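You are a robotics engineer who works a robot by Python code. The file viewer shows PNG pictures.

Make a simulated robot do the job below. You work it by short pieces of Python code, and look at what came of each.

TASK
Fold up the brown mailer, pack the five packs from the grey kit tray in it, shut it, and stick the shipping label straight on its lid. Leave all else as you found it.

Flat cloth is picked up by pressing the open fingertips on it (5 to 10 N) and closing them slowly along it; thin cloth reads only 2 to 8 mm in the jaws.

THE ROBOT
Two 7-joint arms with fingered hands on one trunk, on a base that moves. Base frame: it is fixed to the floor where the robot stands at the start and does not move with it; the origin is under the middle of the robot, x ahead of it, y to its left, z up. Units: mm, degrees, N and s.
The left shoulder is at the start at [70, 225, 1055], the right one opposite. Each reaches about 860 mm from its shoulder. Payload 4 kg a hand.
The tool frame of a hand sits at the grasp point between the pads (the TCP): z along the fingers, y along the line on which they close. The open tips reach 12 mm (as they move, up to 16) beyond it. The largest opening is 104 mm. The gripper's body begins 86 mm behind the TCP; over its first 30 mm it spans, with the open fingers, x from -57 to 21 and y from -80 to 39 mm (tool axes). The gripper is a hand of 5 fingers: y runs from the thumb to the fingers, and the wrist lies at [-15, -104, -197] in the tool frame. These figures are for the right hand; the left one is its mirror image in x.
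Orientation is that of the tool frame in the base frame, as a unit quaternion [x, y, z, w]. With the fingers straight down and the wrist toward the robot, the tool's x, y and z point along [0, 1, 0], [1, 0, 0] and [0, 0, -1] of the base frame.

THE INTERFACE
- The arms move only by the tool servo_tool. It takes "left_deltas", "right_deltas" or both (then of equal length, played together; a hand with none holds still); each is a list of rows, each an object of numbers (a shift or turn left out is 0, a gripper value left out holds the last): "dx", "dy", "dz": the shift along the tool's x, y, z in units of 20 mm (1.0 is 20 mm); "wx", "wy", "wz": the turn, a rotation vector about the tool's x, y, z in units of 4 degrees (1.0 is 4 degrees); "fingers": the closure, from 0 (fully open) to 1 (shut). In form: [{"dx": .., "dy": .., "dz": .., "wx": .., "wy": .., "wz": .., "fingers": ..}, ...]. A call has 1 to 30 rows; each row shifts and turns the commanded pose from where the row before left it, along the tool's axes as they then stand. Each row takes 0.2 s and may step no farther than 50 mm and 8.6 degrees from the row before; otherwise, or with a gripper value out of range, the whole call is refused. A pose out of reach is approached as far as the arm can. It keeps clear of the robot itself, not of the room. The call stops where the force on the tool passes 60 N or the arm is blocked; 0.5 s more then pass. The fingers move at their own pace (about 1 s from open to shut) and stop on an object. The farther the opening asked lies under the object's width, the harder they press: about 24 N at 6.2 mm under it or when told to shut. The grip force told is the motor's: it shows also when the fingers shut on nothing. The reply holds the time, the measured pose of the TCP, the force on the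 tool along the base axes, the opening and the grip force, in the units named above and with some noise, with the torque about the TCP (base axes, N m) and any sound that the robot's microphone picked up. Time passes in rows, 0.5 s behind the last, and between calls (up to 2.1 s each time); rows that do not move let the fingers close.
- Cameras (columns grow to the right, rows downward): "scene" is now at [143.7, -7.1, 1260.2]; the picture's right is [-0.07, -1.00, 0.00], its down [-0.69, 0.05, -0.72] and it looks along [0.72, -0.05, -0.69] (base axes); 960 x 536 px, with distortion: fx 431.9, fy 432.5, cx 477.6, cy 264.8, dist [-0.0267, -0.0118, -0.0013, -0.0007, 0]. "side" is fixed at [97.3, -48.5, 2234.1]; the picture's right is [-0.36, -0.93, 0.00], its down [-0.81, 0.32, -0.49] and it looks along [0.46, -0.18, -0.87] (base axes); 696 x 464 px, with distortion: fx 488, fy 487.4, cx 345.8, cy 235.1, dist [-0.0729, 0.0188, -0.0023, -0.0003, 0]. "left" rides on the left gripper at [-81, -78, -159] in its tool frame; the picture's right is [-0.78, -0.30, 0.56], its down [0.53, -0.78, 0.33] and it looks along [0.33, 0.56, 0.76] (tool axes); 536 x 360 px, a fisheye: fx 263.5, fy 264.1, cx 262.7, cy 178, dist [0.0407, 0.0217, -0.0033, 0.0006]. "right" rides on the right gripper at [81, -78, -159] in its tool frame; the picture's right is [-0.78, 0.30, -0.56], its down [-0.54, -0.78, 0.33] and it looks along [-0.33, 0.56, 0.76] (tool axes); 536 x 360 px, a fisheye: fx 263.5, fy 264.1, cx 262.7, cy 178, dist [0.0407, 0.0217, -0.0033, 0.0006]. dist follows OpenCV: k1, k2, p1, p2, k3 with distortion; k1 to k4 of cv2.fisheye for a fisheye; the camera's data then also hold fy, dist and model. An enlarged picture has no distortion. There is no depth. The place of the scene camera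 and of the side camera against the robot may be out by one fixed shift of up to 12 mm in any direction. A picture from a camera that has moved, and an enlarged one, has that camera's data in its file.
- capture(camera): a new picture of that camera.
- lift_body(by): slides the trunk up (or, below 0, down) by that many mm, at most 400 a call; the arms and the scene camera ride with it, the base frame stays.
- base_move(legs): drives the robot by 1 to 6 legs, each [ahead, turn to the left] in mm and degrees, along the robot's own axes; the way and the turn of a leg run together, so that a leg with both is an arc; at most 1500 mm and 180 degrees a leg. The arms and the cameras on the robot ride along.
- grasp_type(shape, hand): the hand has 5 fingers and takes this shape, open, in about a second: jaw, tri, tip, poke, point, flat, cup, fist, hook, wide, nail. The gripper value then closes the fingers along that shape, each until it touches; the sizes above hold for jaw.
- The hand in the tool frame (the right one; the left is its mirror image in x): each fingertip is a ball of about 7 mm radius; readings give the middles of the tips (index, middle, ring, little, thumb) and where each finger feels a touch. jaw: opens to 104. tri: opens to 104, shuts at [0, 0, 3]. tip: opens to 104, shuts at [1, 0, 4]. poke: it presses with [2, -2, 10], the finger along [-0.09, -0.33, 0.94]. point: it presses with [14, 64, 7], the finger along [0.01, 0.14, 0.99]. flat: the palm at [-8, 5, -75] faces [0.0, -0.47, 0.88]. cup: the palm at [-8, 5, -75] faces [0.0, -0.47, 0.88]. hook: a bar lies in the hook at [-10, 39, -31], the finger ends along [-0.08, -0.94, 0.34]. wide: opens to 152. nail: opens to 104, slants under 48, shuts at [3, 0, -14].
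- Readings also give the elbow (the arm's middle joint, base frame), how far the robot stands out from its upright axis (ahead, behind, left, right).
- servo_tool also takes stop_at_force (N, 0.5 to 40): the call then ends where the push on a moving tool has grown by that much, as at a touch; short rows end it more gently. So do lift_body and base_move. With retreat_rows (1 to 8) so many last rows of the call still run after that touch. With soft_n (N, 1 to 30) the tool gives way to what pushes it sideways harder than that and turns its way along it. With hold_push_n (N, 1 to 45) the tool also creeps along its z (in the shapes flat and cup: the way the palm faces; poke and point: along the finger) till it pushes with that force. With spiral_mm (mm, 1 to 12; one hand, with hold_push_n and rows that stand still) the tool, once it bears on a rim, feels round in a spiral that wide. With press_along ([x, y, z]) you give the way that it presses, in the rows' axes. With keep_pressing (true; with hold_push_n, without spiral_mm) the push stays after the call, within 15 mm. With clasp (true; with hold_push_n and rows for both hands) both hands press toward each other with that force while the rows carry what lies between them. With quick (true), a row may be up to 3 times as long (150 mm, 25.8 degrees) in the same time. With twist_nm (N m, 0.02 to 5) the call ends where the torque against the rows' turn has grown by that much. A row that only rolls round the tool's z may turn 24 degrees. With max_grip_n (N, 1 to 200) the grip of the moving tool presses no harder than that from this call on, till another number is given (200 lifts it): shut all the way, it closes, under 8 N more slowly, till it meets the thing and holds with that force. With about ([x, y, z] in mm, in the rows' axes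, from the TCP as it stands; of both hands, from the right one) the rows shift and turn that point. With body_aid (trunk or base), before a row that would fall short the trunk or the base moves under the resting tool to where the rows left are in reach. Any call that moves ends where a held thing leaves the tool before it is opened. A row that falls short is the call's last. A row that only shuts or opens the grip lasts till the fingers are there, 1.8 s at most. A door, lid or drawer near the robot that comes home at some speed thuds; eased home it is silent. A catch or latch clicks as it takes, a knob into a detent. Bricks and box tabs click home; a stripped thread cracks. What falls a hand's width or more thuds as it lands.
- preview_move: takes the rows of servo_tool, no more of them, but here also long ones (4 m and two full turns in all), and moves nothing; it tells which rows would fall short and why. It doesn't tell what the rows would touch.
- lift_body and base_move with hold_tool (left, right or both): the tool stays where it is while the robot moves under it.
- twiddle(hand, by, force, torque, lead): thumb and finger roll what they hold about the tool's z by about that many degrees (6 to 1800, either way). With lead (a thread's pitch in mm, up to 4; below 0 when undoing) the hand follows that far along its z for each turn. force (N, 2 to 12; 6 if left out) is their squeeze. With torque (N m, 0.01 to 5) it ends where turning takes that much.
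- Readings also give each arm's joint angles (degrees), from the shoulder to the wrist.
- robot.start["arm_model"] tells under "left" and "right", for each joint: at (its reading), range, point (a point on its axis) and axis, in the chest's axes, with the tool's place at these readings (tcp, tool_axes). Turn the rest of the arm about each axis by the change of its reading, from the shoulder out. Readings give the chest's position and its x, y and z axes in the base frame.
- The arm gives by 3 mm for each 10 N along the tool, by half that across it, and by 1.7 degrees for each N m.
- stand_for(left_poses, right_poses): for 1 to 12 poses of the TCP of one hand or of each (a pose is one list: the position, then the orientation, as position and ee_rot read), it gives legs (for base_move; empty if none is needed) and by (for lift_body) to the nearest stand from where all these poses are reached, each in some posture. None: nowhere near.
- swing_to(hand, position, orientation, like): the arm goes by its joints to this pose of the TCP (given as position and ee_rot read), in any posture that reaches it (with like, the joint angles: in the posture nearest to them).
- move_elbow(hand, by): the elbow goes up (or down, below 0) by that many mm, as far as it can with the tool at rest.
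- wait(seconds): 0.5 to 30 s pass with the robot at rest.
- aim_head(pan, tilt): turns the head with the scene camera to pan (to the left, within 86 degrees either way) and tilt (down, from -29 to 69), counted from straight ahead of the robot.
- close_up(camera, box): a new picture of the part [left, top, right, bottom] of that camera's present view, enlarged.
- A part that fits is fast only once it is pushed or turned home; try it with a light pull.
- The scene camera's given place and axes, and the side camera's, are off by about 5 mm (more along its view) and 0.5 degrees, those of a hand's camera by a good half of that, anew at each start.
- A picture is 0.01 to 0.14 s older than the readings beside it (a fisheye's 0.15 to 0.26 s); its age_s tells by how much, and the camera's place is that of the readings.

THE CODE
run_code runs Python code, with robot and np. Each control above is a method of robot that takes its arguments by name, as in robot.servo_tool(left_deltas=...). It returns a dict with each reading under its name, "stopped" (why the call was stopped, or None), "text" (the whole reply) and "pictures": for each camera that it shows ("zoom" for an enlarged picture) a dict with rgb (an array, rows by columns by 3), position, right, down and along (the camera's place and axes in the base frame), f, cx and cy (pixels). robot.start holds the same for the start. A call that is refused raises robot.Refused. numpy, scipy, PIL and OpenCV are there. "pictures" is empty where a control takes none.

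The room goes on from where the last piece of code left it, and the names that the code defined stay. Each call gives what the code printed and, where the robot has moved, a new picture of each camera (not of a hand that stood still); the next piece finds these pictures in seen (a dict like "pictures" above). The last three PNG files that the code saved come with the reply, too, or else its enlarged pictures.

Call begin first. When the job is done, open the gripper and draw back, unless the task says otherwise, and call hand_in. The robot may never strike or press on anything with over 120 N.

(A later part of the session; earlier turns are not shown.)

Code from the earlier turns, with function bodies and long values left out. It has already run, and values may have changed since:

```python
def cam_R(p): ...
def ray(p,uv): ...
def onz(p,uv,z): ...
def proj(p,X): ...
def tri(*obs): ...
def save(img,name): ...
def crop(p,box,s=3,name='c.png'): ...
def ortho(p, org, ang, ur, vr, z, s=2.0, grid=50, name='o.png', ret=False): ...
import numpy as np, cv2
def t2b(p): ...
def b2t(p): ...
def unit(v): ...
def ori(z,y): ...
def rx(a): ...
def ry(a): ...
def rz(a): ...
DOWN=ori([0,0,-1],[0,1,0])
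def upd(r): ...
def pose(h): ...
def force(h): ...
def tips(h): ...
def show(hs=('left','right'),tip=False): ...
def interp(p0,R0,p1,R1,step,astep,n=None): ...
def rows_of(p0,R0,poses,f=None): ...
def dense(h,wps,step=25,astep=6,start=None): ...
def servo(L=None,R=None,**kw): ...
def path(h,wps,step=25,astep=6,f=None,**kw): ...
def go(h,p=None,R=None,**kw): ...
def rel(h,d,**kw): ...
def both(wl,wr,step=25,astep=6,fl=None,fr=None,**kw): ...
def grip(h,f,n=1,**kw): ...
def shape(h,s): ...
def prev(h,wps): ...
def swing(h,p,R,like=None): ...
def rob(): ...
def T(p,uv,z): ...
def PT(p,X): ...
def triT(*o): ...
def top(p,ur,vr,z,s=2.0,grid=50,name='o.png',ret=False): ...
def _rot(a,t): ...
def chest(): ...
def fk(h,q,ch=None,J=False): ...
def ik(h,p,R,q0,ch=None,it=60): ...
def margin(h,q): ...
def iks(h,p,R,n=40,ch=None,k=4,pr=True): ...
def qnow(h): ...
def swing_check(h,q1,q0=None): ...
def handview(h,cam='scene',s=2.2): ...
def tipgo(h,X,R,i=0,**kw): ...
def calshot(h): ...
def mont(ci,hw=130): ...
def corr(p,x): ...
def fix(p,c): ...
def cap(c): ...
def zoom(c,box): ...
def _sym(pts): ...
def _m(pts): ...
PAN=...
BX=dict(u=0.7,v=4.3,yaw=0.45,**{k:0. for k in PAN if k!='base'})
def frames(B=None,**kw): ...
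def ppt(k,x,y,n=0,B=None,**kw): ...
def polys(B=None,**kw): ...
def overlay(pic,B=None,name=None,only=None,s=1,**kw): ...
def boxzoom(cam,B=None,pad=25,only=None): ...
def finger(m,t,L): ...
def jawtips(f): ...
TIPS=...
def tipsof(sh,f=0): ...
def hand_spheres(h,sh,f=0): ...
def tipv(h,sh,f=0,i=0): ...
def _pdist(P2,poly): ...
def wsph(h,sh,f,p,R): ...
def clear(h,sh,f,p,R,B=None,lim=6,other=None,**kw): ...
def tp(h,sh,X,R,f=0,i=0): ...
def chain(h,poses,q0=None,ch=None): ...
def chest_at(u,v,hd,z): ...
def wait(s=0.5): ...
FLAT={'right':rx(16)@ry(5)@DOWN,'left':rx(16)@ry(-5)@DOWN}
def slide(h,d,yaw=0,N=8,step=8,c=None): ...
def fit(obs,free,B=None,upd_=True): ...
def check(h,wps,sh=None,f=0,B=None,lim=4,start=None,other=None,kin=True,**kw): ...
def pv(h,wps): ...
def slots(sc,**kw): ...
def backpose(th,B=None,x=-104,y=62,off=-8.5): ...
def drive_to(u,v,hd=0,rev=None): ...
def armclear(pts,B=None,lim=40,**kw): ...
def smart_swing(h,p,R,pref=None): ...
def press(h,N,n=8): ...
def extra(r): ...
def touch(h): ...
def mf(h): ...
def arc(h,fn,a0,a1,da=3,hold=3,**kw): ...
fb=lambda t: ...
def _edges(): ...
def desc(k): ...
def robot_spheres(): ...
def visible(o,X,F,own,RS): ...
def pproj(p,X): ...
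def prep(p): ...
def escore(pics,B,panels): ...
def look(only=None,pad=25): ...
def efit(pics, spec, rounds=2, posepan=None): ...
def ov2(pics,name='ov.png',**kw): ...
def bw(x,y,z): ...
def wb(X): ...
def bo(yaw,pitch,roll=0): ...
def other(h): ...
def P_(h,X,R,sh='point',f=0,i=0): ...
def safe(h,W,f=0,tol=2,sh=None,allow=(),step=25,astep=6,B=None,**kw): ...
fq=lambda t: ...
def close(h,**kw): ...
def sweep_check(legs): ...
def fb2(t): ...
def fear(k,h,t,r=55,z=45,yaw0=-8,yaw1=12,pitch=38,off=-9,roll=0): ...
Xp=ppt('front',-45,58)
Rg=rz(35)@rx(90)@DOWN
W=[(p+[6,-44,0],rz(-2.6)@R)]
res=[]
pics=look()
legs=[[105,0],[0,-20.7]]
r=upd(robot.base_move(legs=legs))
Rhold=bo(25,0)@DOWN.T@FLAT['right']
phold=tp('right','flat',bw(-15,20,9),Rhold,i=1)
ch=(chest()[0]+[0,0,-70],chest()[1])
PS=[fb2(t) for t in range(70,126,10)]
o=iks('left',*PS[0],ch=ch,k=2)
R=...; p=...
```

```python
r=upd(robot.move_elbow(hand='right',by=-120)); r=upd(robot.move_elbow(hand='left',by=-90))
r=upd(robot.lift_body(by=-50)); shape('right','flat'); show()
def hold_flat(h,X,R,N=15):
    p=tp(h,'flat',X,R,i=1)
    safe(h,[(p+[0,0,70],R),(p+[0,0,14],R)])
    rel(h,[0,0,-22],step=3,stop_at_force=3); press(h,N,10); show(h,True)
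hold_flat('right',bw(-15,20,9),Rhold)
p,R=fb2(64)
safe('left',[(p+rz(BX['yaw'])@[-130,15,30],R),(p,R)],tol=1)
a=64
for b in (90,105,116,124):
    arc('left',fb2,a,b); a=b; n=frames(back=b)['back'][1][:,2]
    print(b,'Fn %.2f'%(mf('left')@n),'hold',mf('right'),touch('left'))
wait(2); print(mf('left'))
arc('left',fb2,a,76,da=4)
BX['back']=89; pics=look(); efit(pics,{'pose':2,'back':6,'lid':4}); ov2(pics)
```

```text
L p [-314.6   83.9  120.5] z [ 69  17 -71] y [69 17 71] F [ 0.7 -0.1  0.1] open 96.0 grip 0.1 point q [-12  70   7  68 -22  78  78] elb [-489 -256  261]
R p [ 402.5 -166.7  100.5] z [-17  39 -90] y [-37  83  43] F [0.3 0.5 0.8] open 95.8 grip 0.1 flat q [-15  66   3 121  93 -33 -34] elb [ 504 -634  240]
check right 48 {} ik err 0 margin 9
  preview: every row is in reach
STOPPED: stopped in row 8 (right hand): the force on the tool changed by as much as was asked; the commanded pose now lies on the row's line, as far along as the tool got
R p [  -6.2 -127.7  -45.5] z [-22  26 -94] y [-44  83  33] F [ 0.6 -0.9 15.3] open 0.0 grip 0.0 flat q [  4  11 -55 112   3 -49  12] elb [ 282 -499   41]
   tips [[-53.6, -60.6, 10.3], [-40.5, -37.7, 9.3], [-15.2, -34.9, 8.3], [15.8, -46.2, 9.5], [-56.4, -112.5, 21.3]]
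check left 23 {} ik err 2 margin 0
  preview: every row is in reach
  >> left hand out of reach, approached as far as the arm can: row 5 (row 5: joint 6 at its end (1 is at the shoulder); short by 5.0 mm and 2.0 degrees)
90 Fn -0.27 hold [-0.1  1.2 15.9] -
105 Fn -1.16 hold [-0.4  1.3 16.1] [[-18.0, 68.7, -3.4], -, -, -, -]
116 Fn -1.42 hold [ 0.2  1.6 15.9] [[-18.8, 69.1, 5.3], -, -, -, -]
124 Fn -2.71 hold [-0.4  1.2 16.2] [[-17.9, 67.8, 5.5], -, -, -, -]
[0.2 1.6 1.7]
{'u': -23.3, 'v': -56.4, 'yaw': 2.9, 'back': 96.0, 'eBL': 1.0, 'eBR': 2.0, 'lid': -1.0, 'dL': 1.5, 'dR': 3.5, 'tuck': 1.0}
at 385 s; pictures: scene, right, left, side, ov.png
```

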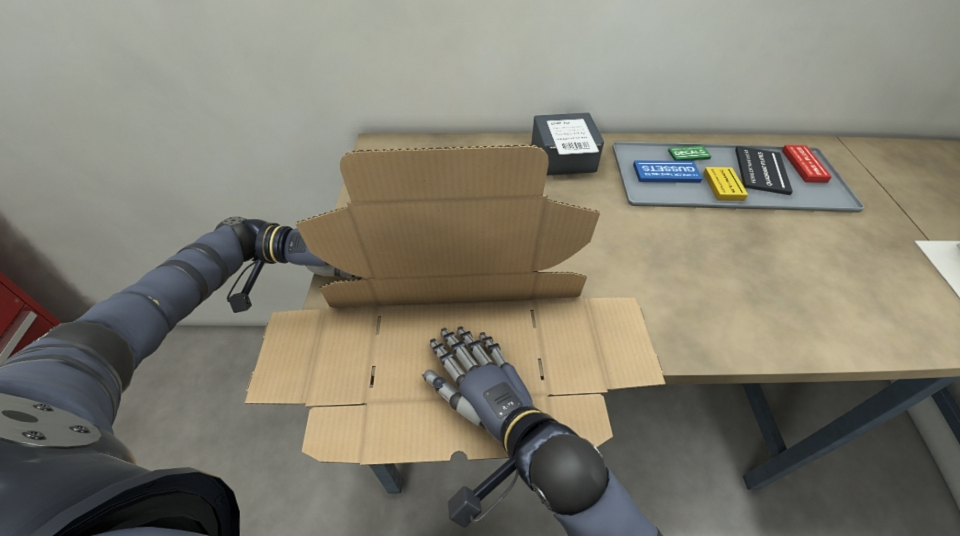

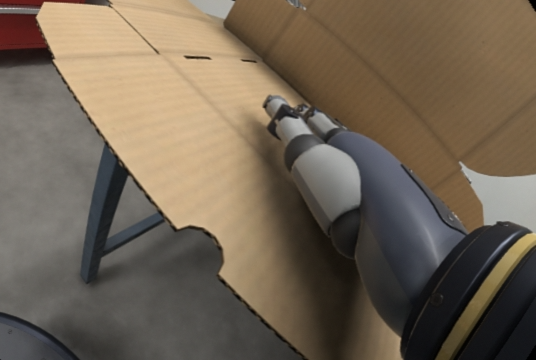

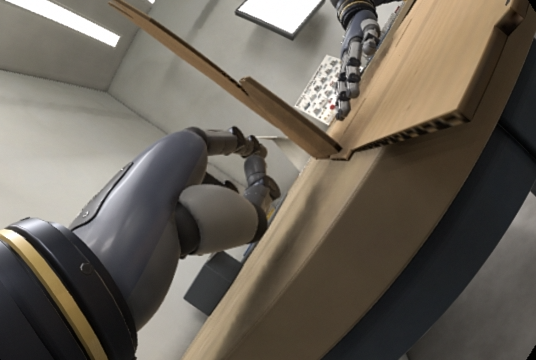

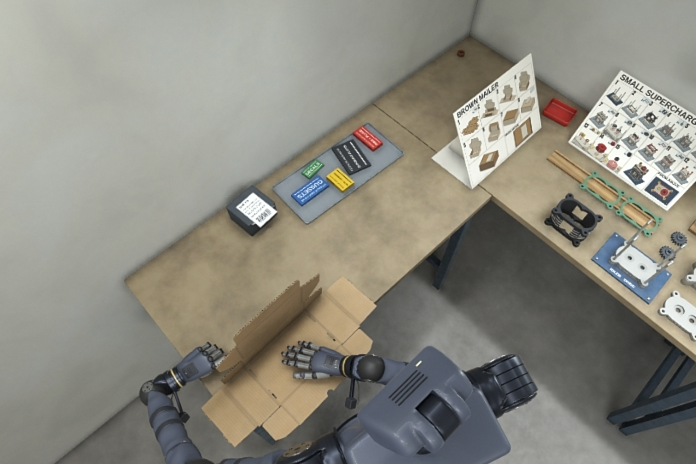

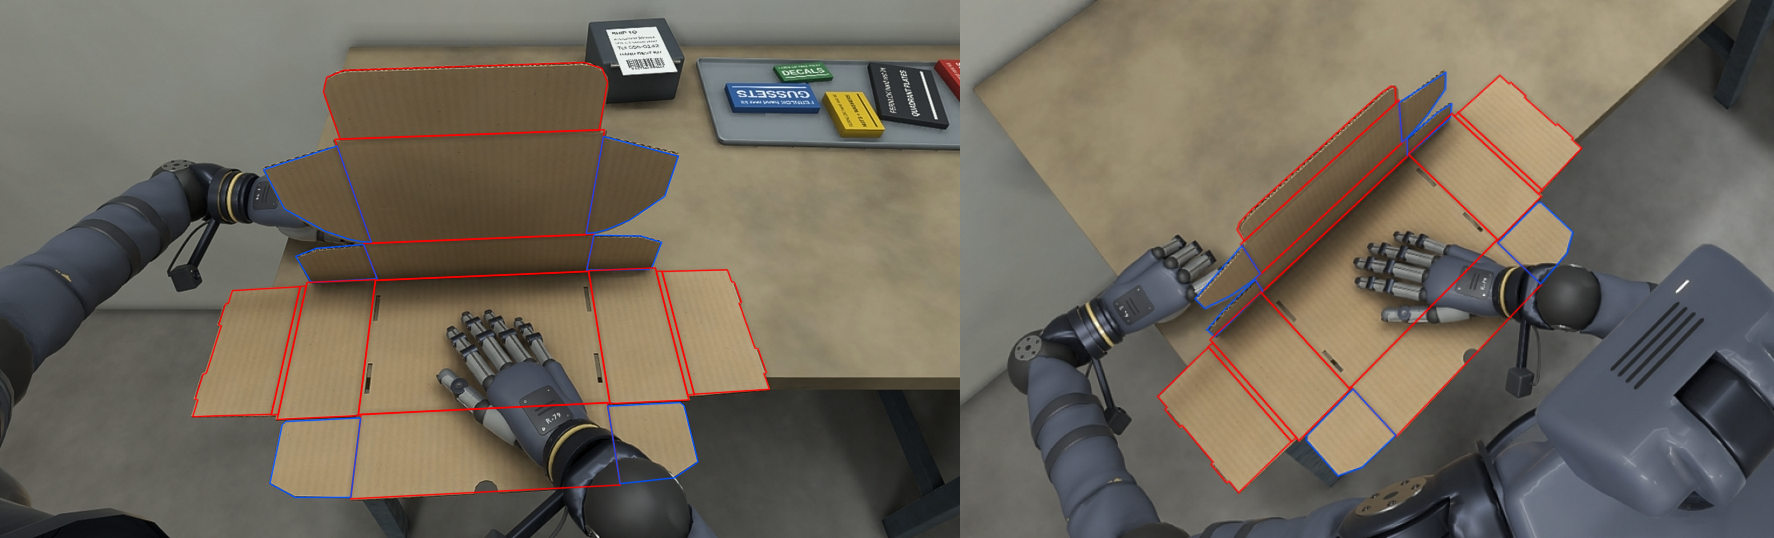

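```python
BX['back']=94
fe=lambda t:fear('eBL','left',t,r=56,z=48,pitch=40,yaw0=-6,yaw1=10,off=-8.5)
for t in (-15,0,30,60,90,125): print(t,clear('left','point',0,*fe(t),eBL=t,lim=14,other=other('left')))
safe('left',[fe(-20),fe(-8)],tol=1)
def sweep(h,k,fn,angs,a0,da=4):
    a=a0
    for b in angs:
        r=arc(h,fn,a,b,da=da); a=b; n=frames(**{k:b})[k][1][:,2]; o='left' if h=='right' else 'right'
        print(b,'Fn %.2f'%(mf(h)@n),'F',mf(h),'hold',mf(o),touch(h))
        if r['stopped'] or np.linalg.norm(mf(h))>14: print('abort'); return a
    return a
a=sweep('left','eBL',fe,(20,45,70,95,116),-8)
wait(1.5); a=sweep('left','eBL',fe,(95,80,65),a)
BX['eBL']=88; pics=look(); efit(pics,{'back':5,'eBL':15,'lid':3}); ov2(pics)
```

```text
-15 {'eBL': ('index2', -0.3)}
0 {'eBL': ('indextip', 0.5)}
30 {'eBL': ('indextip', 0.5)}
60 {'eBL': ('indextip', 0.5)}
90 {'eBL': ('indextip', 0.5)}
125 {'eBL': ('indextip', 0.5)}
check left 12 {} ik err 0 margin 25
  preview: every row is in reach
20 Fn -0.77 F [0.1 0.9 0.1] hold [-0.2  1.9 15.8] [[-17.6, 66.9, 4.4], -, -, -, -]
45 Fn -9.34 F [-6.1  7.   1.6] hold [ 2.9 -4.8 16.3] [[-18.3, 66.7, 5.3], -, -, -, -]
70 Fn -12.51 F [-10.3   8.6   7.5] hold [ 3.8 -7.2 14.7] [[-18.1, 69.2, 4.0], -, -, -, -]
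abort
95 Fn -9.99 F [-11.5   9.7  10. ] hold [ 5.8 -6.4 15.1] [[-18.9, 64.3, 5.1], -, -, -, [-23.3, 7.7, -22.1]]
abort
{'u': -23.3, 'v': -56.4, 'yaw': 2.9, 'back': 101.5, 'eBL': 91.0, 'eBR': 2.0, 'lid': -1.0, 'dL': 1.5, 'dR': 3.5, 'tuck': 1.0}
at 398 s; pictures: scene, right, left, side, ov.png
```

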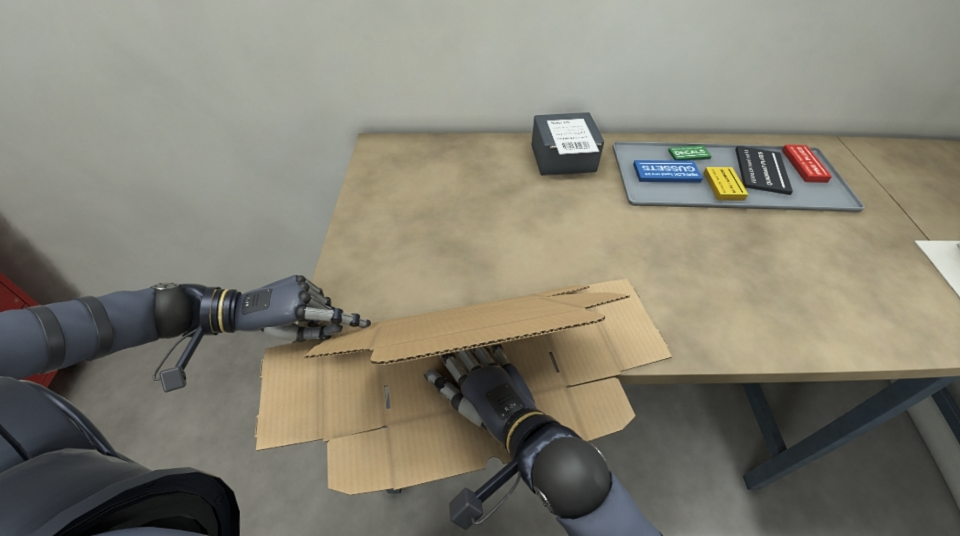

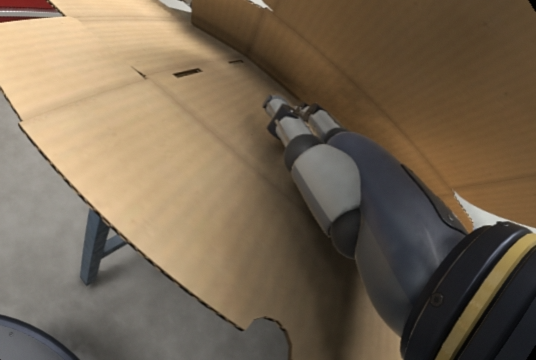

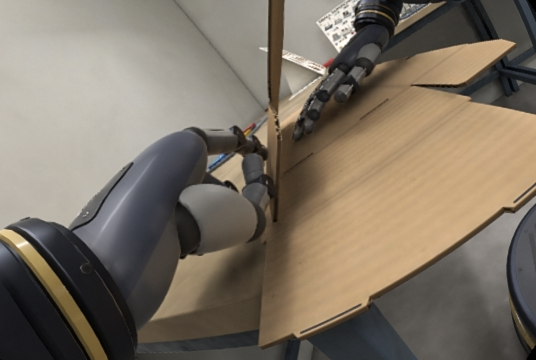

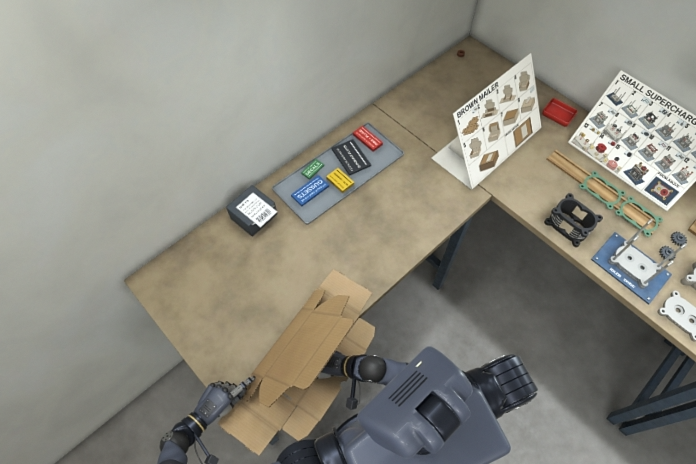

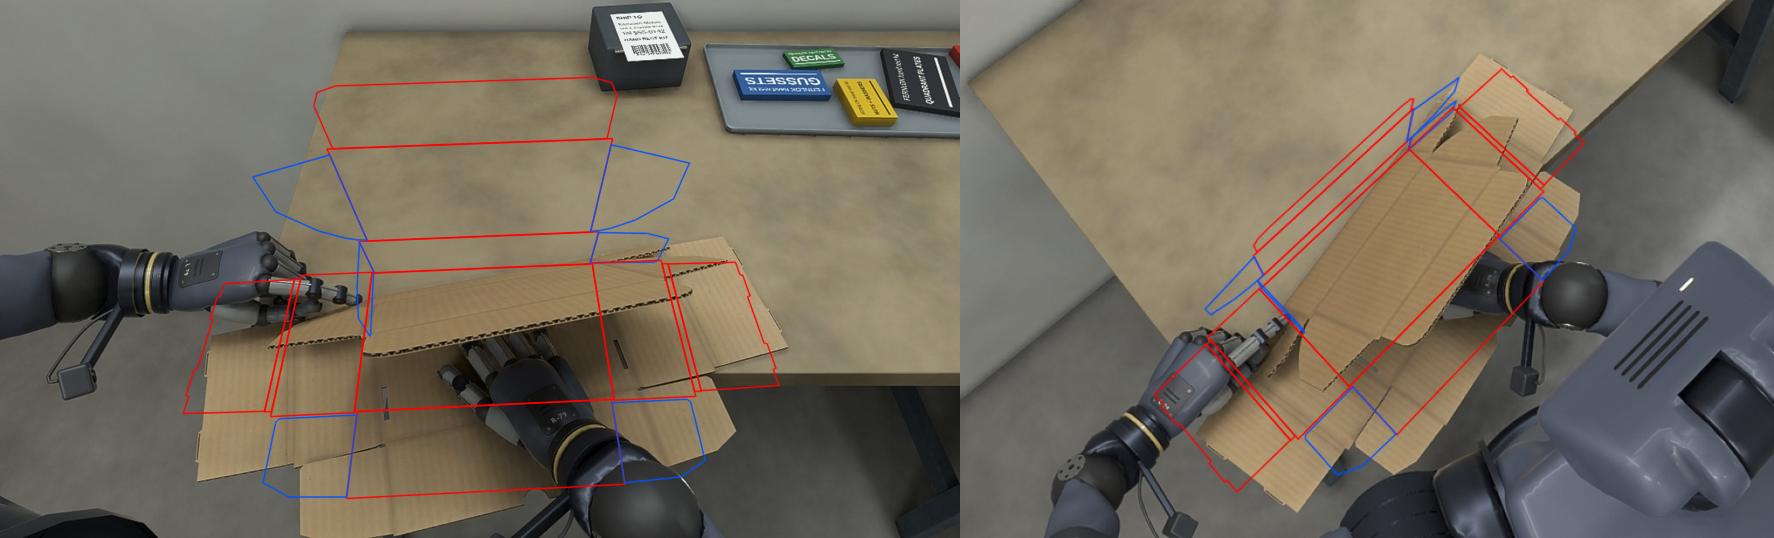

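```python
arc('left',fe,95,-25,da=6); show()
BX.update(eBL=0,back=103,yaw=11,u=-18,v=-62)
pics=look(pad=40); efit(pics,{'pose':8,'back':14,'lid':6,'eBL':14}); ov2(pics)
```

```text
L p [-244.    49.1    6.1] z [ 62  -3 -78] y [78 -5 62] F [ 0.  -0.5 -0.3] open 0.0 grip 0.1 point q [ 13  63 -27  61 -32  84  68] elb [-452 -206  217]
R p [  -6.  -128.8  -45.1] z [-22  26 -94] y [-44  83  33] F [ 0.4  0.1 15.3] open 0.0 grip 0.0 flat q [  3  11 -55 112   4 -49  12] elb [ 279 -502   44]
{'u': -8.7, 'v': -70.0, 'yaw': 14.9, 'back': 101.5, 'eBL': 1.5, 'eBR': 2.0, 'lid': -0.5, 'dL': 1.5, 'dR': 3.5, 'tuck': 1.0}
at 403 s; pictures: scene, right, left, side, ov.png
```

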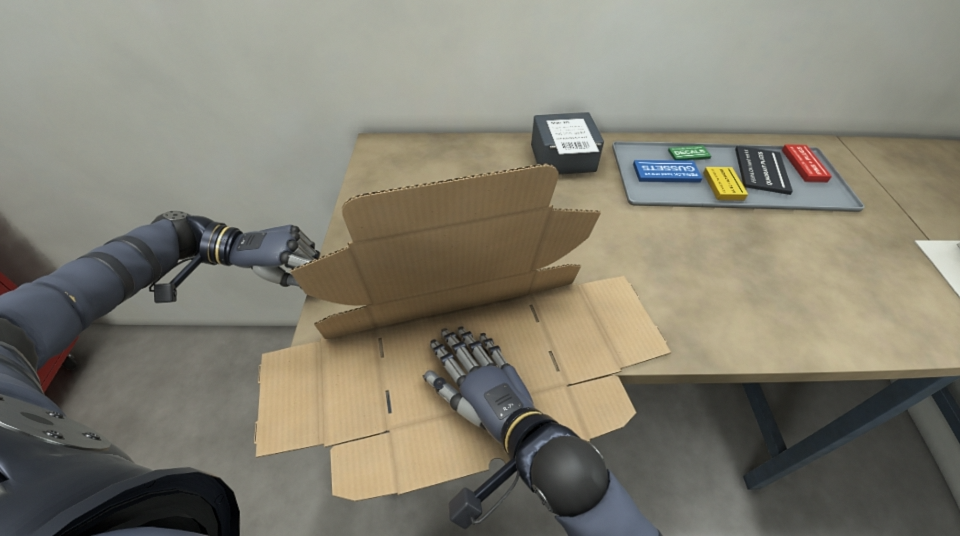

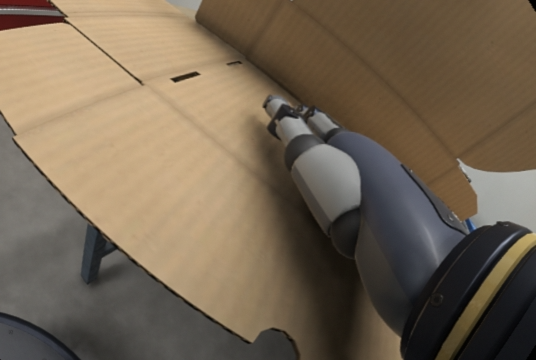

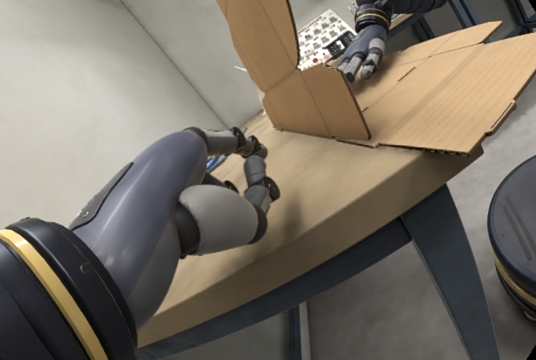

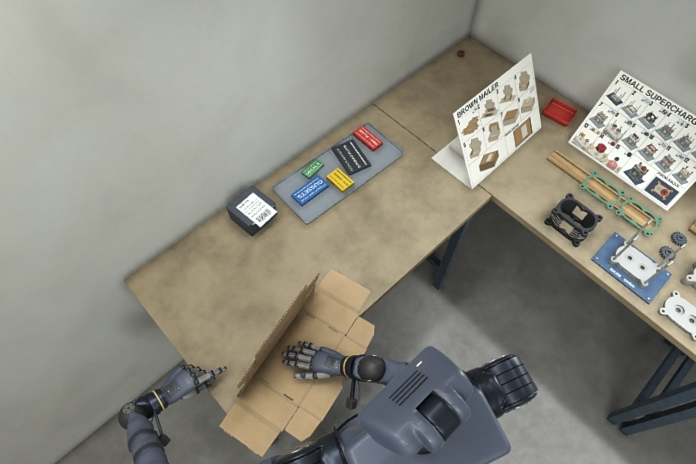

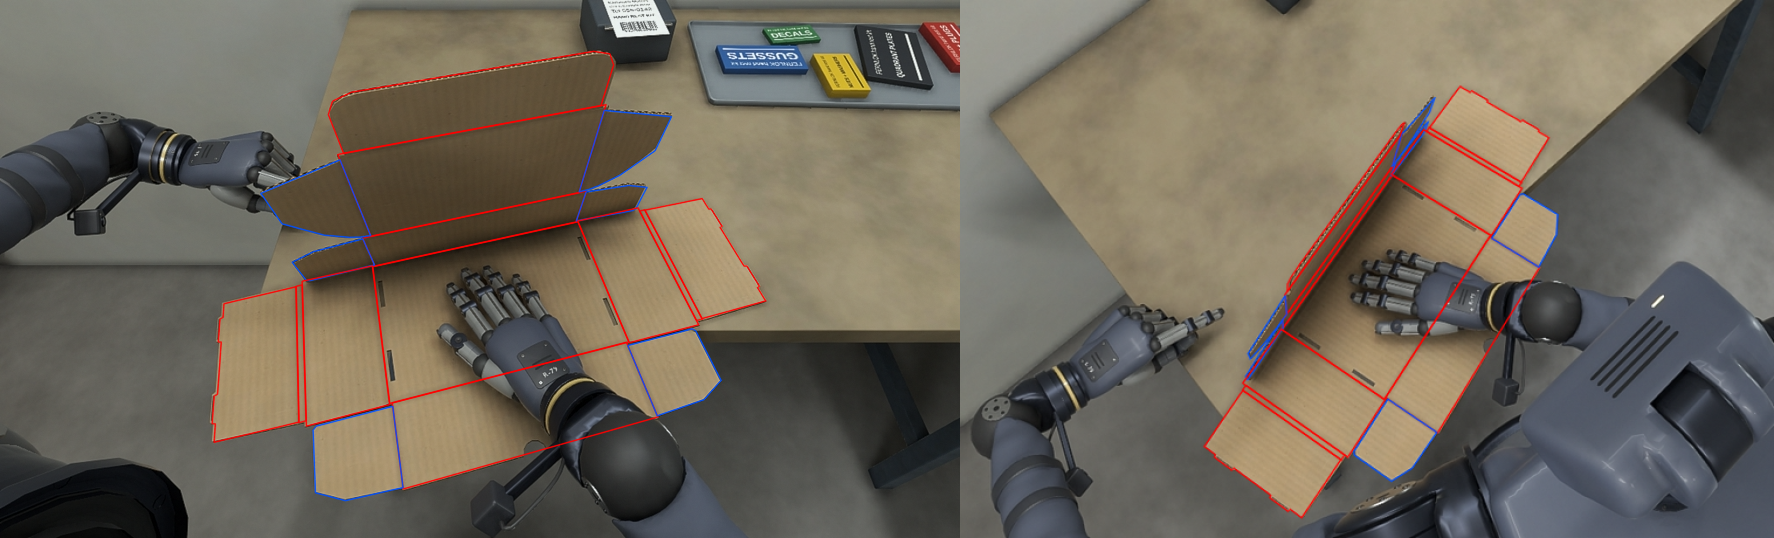

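```python
p,R=pose('left'); safe('left',[(p+[-110,0,50],R),([-450,-20,130],rz(-65)@rx(35)@DOWN)])
rel('right',[0,0,25],step=6); p,R=pose('right')
safe('right',[(p+[50,-50,70],R),([160,-200,70],rz(40)@rx(30)@DOWN)])
print(clear('right','jaw',0,*pose('right'),lim=30)); shape('right','jaw')
pics=look(); efit(pics,{'pose':2},rounds=1)
Xp=ppt('front',-45,58); Xp[2]=3.5; print(Xp)
Rg=rz(42)@rx(90)@DOWN
safe('right',[([150,-250,40],rz(45)@rx(65)@DOWN),(Xp+[45,-55,0],Rg),(Xp,Rg)]); go('right',Xp,Rg)
close('right'); show('right')
p,R=pose('right'); W=[(p+[-28,2,0],rz(-15)@R)]; assert pv('right',W)
path('right',W,step=3,astep=0.8)
d=pose('right')[0]-p; c=p+d+rz(-15)@(bw(0,0,0)-p); BX.update(u=c[0],v=c[1],yaw=0)
pics=look(); efit(pics,{'pose':6,'back':5}); ov2(pics)
```

```text
check left 27 {} ik err 0 margin 13
  preview: every row is in reach
check right 23 {} ik err 0 margin 4
  preview: every row is in reach
{}
{'u': -8.4, 'v': -70.3, 'yaw': 14.9, 'back': 101.5, 'eBL': 1.5, 'eBR': 2.0, 'lid': -0.5, 'dL': 1.5, 'dR': 3.5, 'tuck': 1.0}
[  70.6 -192.1    3.5]
check right 22 {} ik err 0 margin 6
  preview: every row is in reach
R p [  69.2 -194.3    4.8] z [-67  74   0] y [ -1  -1 100] F [-0.4 -0.9 -0.7] open 7.6 grip 23.9 jaw q [ 10  30 -75  83  23  70  -3] elb [ 386 -510   80]
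  preview: every row is in reach
{'u': -7.2, 'v': -54.3, 'yaw': 1.9, 'back': 101.0, 'eBL': 1.5, 'eBR': 2.0, 'lid': -0.5, 'dL': 1.5, 'dR': 3.5, 'tuck': 1.0}
at 423 s; pictures: scene, right, left, side, ov.png
```

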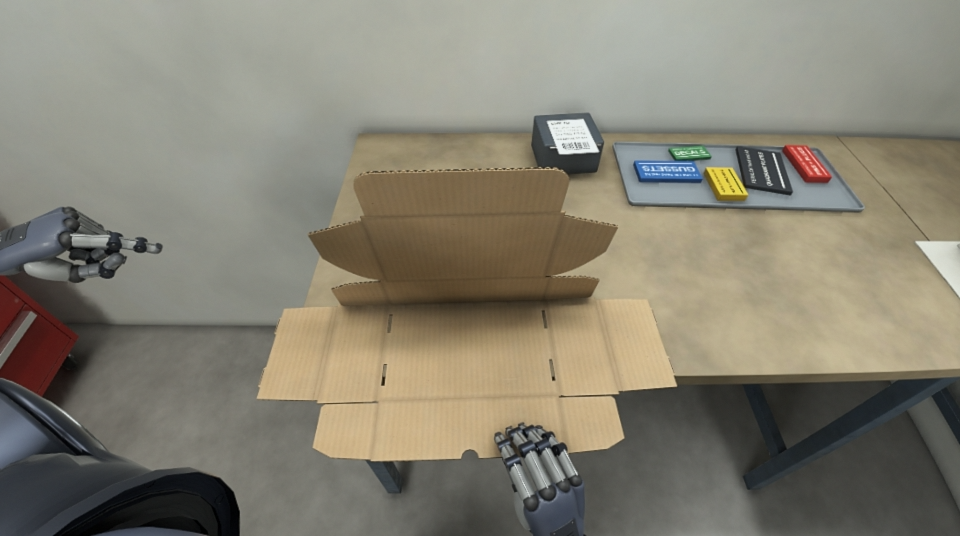

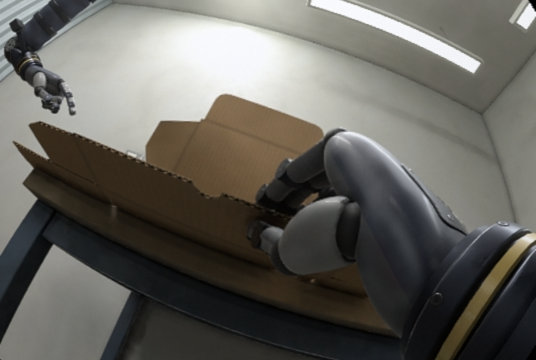

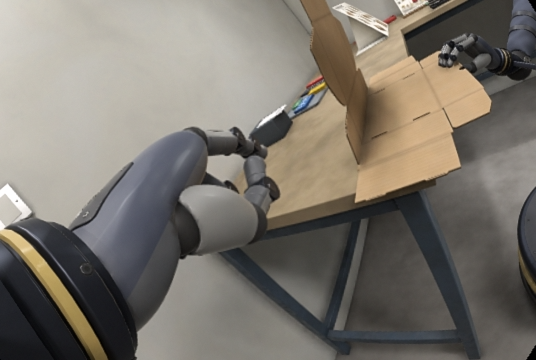

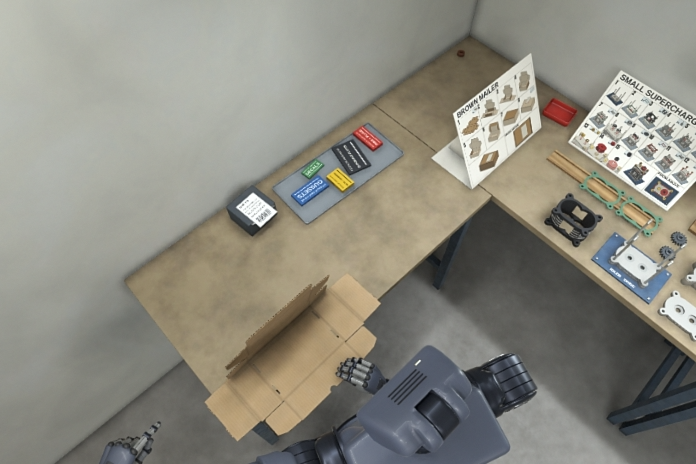

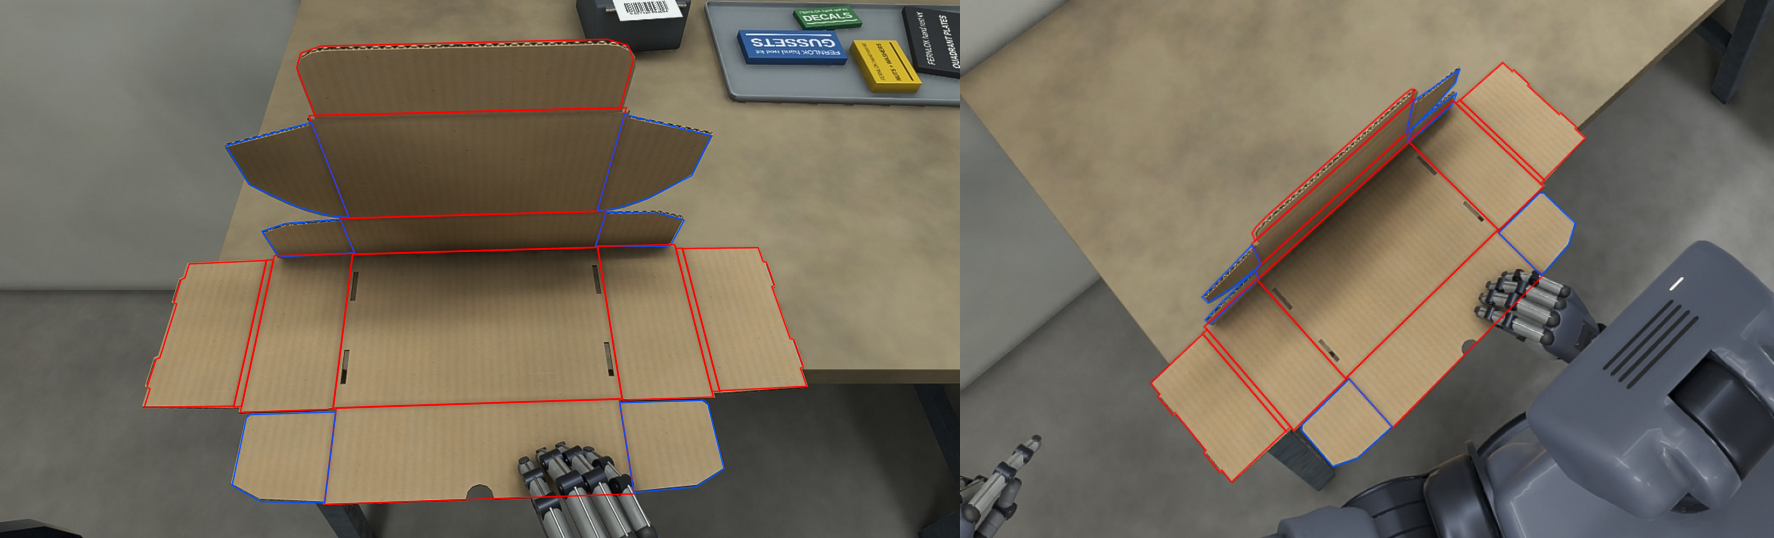

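```python
p,R=pose('right'); path('right',[(p+[-3,0,0],rz(-2.5)@R)],step=1,astep=0.8)
def release(h,f=0.4): return servo(**{h[0].upper():[{'fingers':x} for x in (0.9,0.75,0.6,0.45,0.3,0.15,0) if x>f]+[{'fingers':f}]+[{}]*2})
release('right'); p,R=pose('right')
safe('right',[(p+[50,-50,0],R),([260,-250,50],rz(35)@rx(60)@DOWN),([400,-230,120],rz(30)@rx(25)@DOWN)],f=0.4)
legs=[[0,20.3],[-85,0]]; assert sweep_check(legs)>25
r=upd(robot.base_move(legs=legs)); extra(r); print(r['stopped'],rob())
upd(robot.aim_head(pan=0,tilt=50)); shape('right','point'); wait(); show()
pics=look(); efit(pics,{'pose':3,'back':4}); ov2(pics)
```

```text
check right 42 {} ik err 0 margin 17
  preview: every row is in reach
sweep (94, 'iR')
None [  -7.7 -583.3    0.1]
L p [-589.7 -286.2  129.4] z [ 41  40 -82] y [58 58 57] F [-0.2  0.7  0.1] open 0.0 grip 0.0 point q [-17 112 -64  75  47  91  33] elb [-547 -475  469]
R p [ 280.3 -189.9  120. ] z [-33  27 -91] y [-70  57  42] F [-0.6  0.   0. ] open 0.0 grip 0.2 point q [ -1 109 -38 126  32  21  41] elb [ 533 -497  464]
{'u': -5.3, 'v': -52.8, 'yaw': -0.4, 'back': 101.0, 'eBL': 1.5, 'eBR': 2.0, 'lid': -0.5, 'dL': 1.5, 'dR': 3.5, 'tuck': 1.0}
at 438 s; pictures: scene, right, left, side, ov.png
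```

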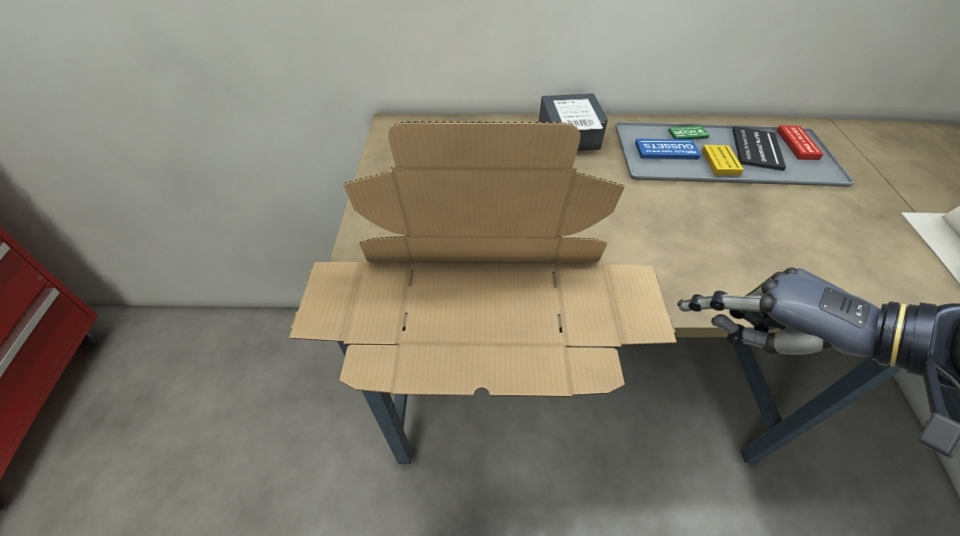

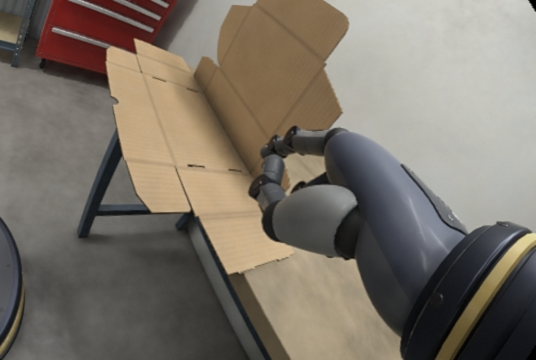

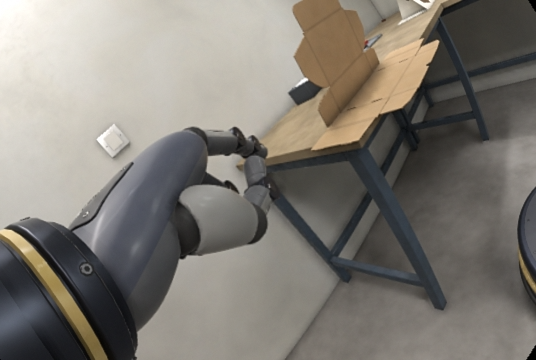

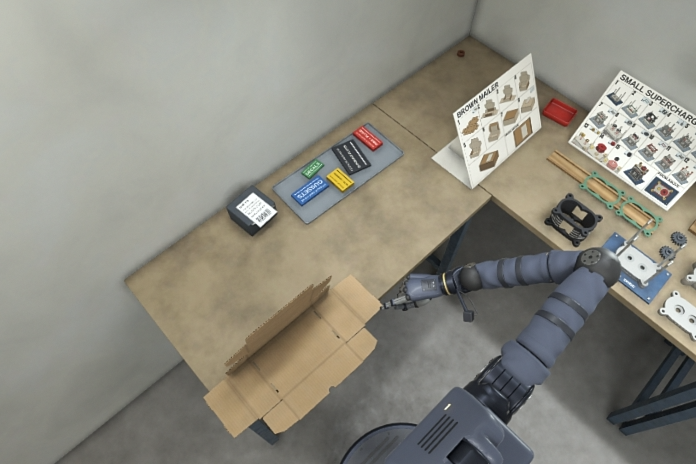

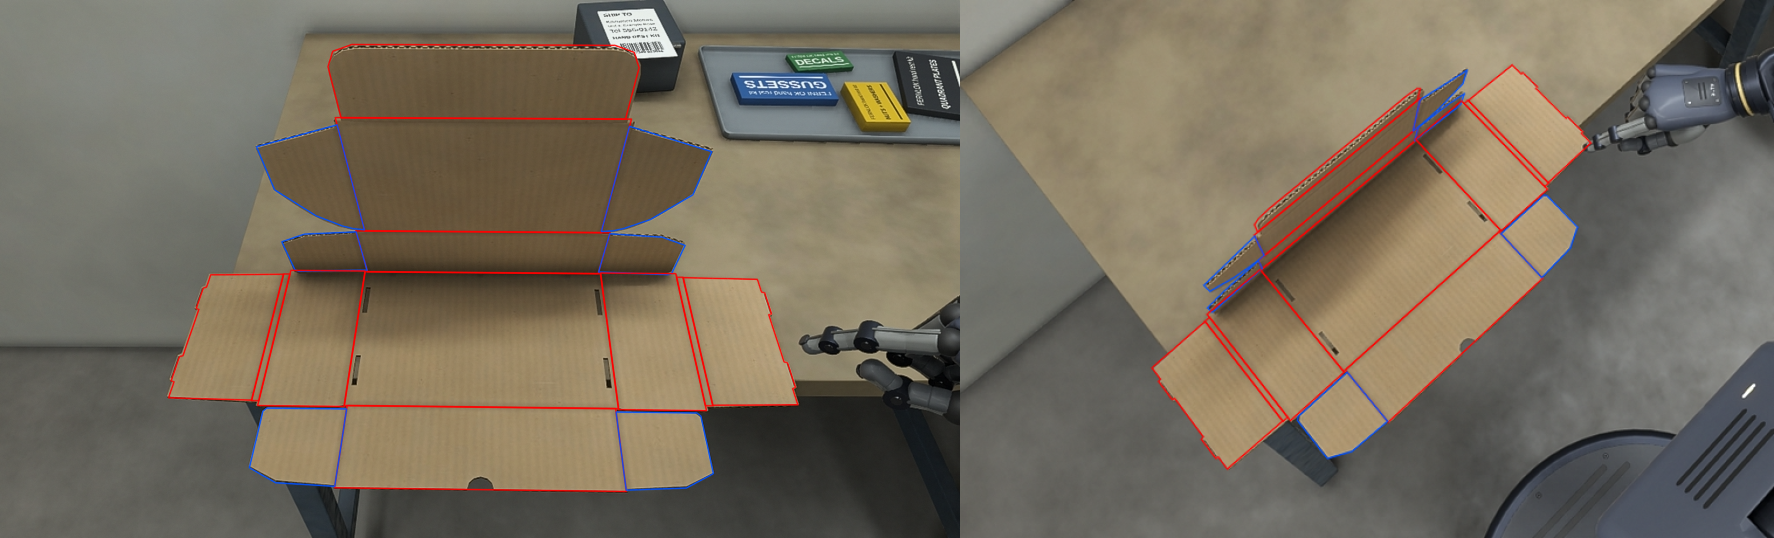

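```python
r=upd(robot.move_elbow(hand='right',by=-200)); extra(r); r=upd(robot.move_elbow(hand='left',by=-200)); extra(r); show()
FLAT['left']=rx(16)@ry(-5)@DOWN
def holdpose(h,x,y,yaw,pitch=16):
    R=rz(BX['yaw']+yaw)@rx(pitch)@ry(5 if h=='right' else -5)@DOWN; return tp(h,'flat',bw(x,y,9),R,i=1),R
for args in [(10,15,-75),(15,18,-80),(10,15,-65)]:
    p,R=holdpose('left',*args); print(args,clear('left','flat',0,p,R,lim=20),'| front over',clear('left','flat',0,p,R,lim=20,back=88,front=122),np.round(wb(p+(TIPS['flat']*[-1,1,1])@R.T)[:,:2]).tolist())
HL=holdpose('left',5,15,-70); iks('left',*HL,k=1)
Rq=bo(30,25); fq=lambda t:P_('right',ppt('back',60,60,9,back=t),Rq)
for t in (105,85,55): print(t,clear('right','point',0,*fq(t),back=t,lim=15,other=('left','flat',0,*HL)))
iks('right',*fq(80),k=1)
def touchpose(h,k,t,x,y,R,side=-1,sh='point',f=0,**kw):
    # put the tip at (x,y) of panel k, pushed off along the normal till no part of the hand is in the panel
    o,Q=frames(**{k:t},**kw)[k]; off=8.5
    for _ in range(12):
        p=tp(h,sh,o+Q@np.array([x,y,side*off]),R,f); C,r,N=wsph(h,sh,f,p,R); L=(C-o)@Q; pd=_pdist(L[:,:2],PAN[k][3])
        m=pd<r; pen=(np.sqrt(r[m]**2-pd[m]**2)+1-side*L[m,2]); pen=pen[pen<30]
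        if len(pen)==0 or pen.max()<0.2: break
        off+=pen.max()+0.3
    return p,R
def fear(k,h,t,r=65,z=19,yaw=(80,80),pitch=18):
    sg=1 if k in('eBL','eFR') else -1; s=-1 if h=='left' else 1
    return touchpose(h,k,t,sg*z,r,bo(s*np.interp(t,[0,110],yaw),pitch))
B_=dict(BX); BX['back']=86
for t in (-10,0,30,60,90,120): 
    p,R=fear('eBR','right',t,yaw=(85,70)); print(t,wb(p+R@tipv('right','point')),clear('right','point',0,p,R,eBR=t,lim=12,other=('left','flat',0,*HL)))
iks('right',*fear('eBR','right',-10,yaw=(85,70)),k=1); BX.update(B_)
```

```text
>> right hand out of reach, approached as far as the arm can: row 1
L p [-589.8 -286.4  129.1] z [ 41  40 -82] y [57 58 57] F [0.1 0.9 0. ] open 0.0 grip 0.0 point q [ 117  119 -121   75  -28   82   83] elb [-527 -641  288]
R p [ 280.  -189.9  119.9] z [-33  27 -91] y [-70  57  42] F [-0.5  0.3 -0.2] open 0.0 grip 0.0 point q [  91  102 -113  126  -44   24  111] elb [ 543 -563  351]
(10, 15, -75) {'base': ('indextip', -2.6), 'table': ('indextip', -0.6)} | front over {'base': ('indextip', -2.6), 'front': ('thumb1', -10.1), 'eFL': ('palm', -14.1), 'table': ('indextip', -0.6)} [[3.0, -11.0], [10.0, 15.0], [-3.0, 34.0], [-34.0, 48.0], [-32.0, -47.0]]
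(15, 18, -80) {'base': ('indextip', -2.6), 'back': ('littletip', 15.9), 'table': ('indextip', -0.6)} | front over {'base': ('indextip', -2.6), 'back': ('littletip', 17.6), 'front': ('thumb1', -0.2), 'eFL': ('palm', 1.5), 'table': ('indextip', -0.6)} [[5.0, -8.0], [15.0, 18.0], [4.0, 38.0], [-26.0, 55.0], [-32.0, -40.0]]
(10, 15, -65) {'base': ('indextip', -2.6), 'table': ('indextip', -0.6)} | front over {'base': ('indextip', -2.6), 'front': ('palm', -13.5), 'eFL': ('palm', -15.3), 'table': ('indextip', -0.6)} [[7.0, -12.0], [10.0, 15.0], [-6.0, 32.0], [-39.0, 40.0], [-21.0, -53.0]]
  margin 53 [ 26  31 -36  91  80 -59 -48] elbow [-394 -376  106] wrist [-243 -104  120]
105 {'back': ('indextip', 1.0), 'lid': ('index2', 6.0)}
85 {'back': ('indextip', 1.0), 'lid': ('index3', 10.2)}
55 {'back': ('indextip', 1.0), 'lid': ('indextip', 12.5)}
  margin 34 [ 68  50 -99 110   0 -34  82] elbow [ 455 -303  272] wrist [ 198 -164  166]
-10 [183.1 103.7  18.4] {'eBR': ('index2', 0.1), 'table': ('indextip', 11.4)}
0 [186.   90.7  19.3] {'eBR': ('index2', 0.3)}
30 [181.5  56.2  21.7] {'eBR': ('indextip', 0.5)}
60 [160.9  29.4  23.6] {'eBR': ('indextip', 0.5)}
90 [129.5  16.5  24.5] {'eBR': ('indextip', 0.5)}
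120 [95.9 20.9 24.2] {'eBR': ('indextip', 0.5)}
  margin 19 [  60   20  -17   21   80  -91 -102] elbow [ 326 -236  219] wrist [403  57 151]
at 444 s; pictures: scene, side
```

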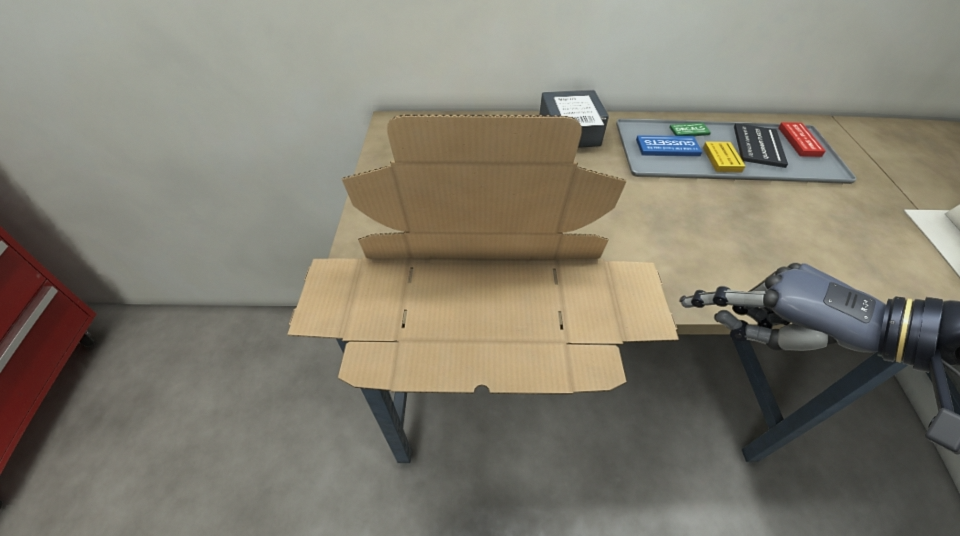

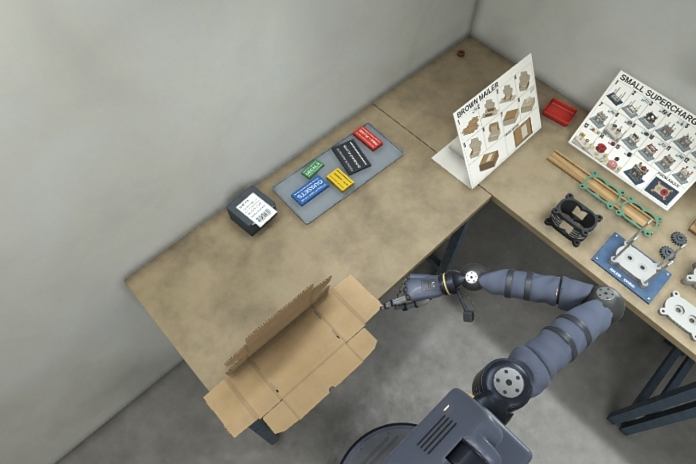

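```python
safe('left',[([-330,-170,110],bo(-60,20))]); shape('left','flat'); show('left')
def hold_flat(h,x,y,yaw,N=15,up=60):
    p,R=holdpose(h,x,y,yaw)
    safe(h,[(p+[0,0,up],R),(p+[0,0,14],R)])
    rel(h,[0,0,-22],step=3,stop_at_force=3); press(h,N,10); show(h)
hold_flat('left',-5,15,-62)
def sweep(h,k,fn,angs,a0,da=4,lim=8):
    a=a0
    for b in angs:
        r=arc(h,fn,a,b,da=da); a=b; n=frames(**{k:b})[k][1][:,2]; o='left' if h=='right' else 'right'
        print(b,'Fn %.2f'%(mf(h)@n),'F',mf(h),'hold',mf(o),touch(h))
        if r['stopped'] or np.linalg.norm(mf(h))>lim: raise RuntimeError('too much force at %s'%b)
    return a
safe('right',[P_('right',bw(90,10,90),Rq),fq(112)]); show('right')
a=sweep('right','back',fq,(95,80,70,62),112)
arc('right',fq,a,112,da=5)
BX['back']=88; pics=look(); efit(pics,{'back':9,'pose':2,'lid':4}); ov2(pics)
```

```text
check left 29 {} ik err 0 margin 20
  preview: every row is in reach
L p [-328.  -168.6  110.3] z [ 29  17 -94] y [82 47 34] F [ 0.6  0.7 -0.4] open 0.0 grip 0.1 flat q [ 107   95 -126  113  -41   39  104] elb [-562 -522  357]
check left 32 {} ik err 0 margin 18
  preview: every row is in reach
STOPPED: stopped in row 8 (left hand): the force on the tool changed by as much as was asked; the commanded pose now lies on the row's line, as far along as the tool got
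L p [-87.9 -94.7 -45.4] z [ 32   9 -94] y [84 43 33] F [ 0.9 -0.2 16.3] open 0.0 grip 0.0 flat q [  70   46 -111   96  -35    6  104] elb [-456 -290  275]
check right 27 {} ik err 4 margin 0
  preview: right hand would fall short: row 2, 3 (row 2: joint 1, 2 at its end (1 is at the shoulder); short by 6.0 mm and 1.0 degrees; another posture of the arm reaches the last pose; with body_aid the robot looks for a place from which the rows are in reach)
Traceback (most recent call last):
  File "code58", line 15, in <module>
    safe('right',[P_('right',bw(90,10,90),Rq),fq(112)]); show('right')
    ~~~~^^^^^^^^^^^^^^^^^^^^^^^^^^^^^^^^^^^^^^^^^^^^^^^
  File "code41", line 12, in safe
    assert ok and not bad,bad
           ^^^^^^^^^^^^^^
AssertionError: {}
at 457 s; pictures: scene, left, side
```

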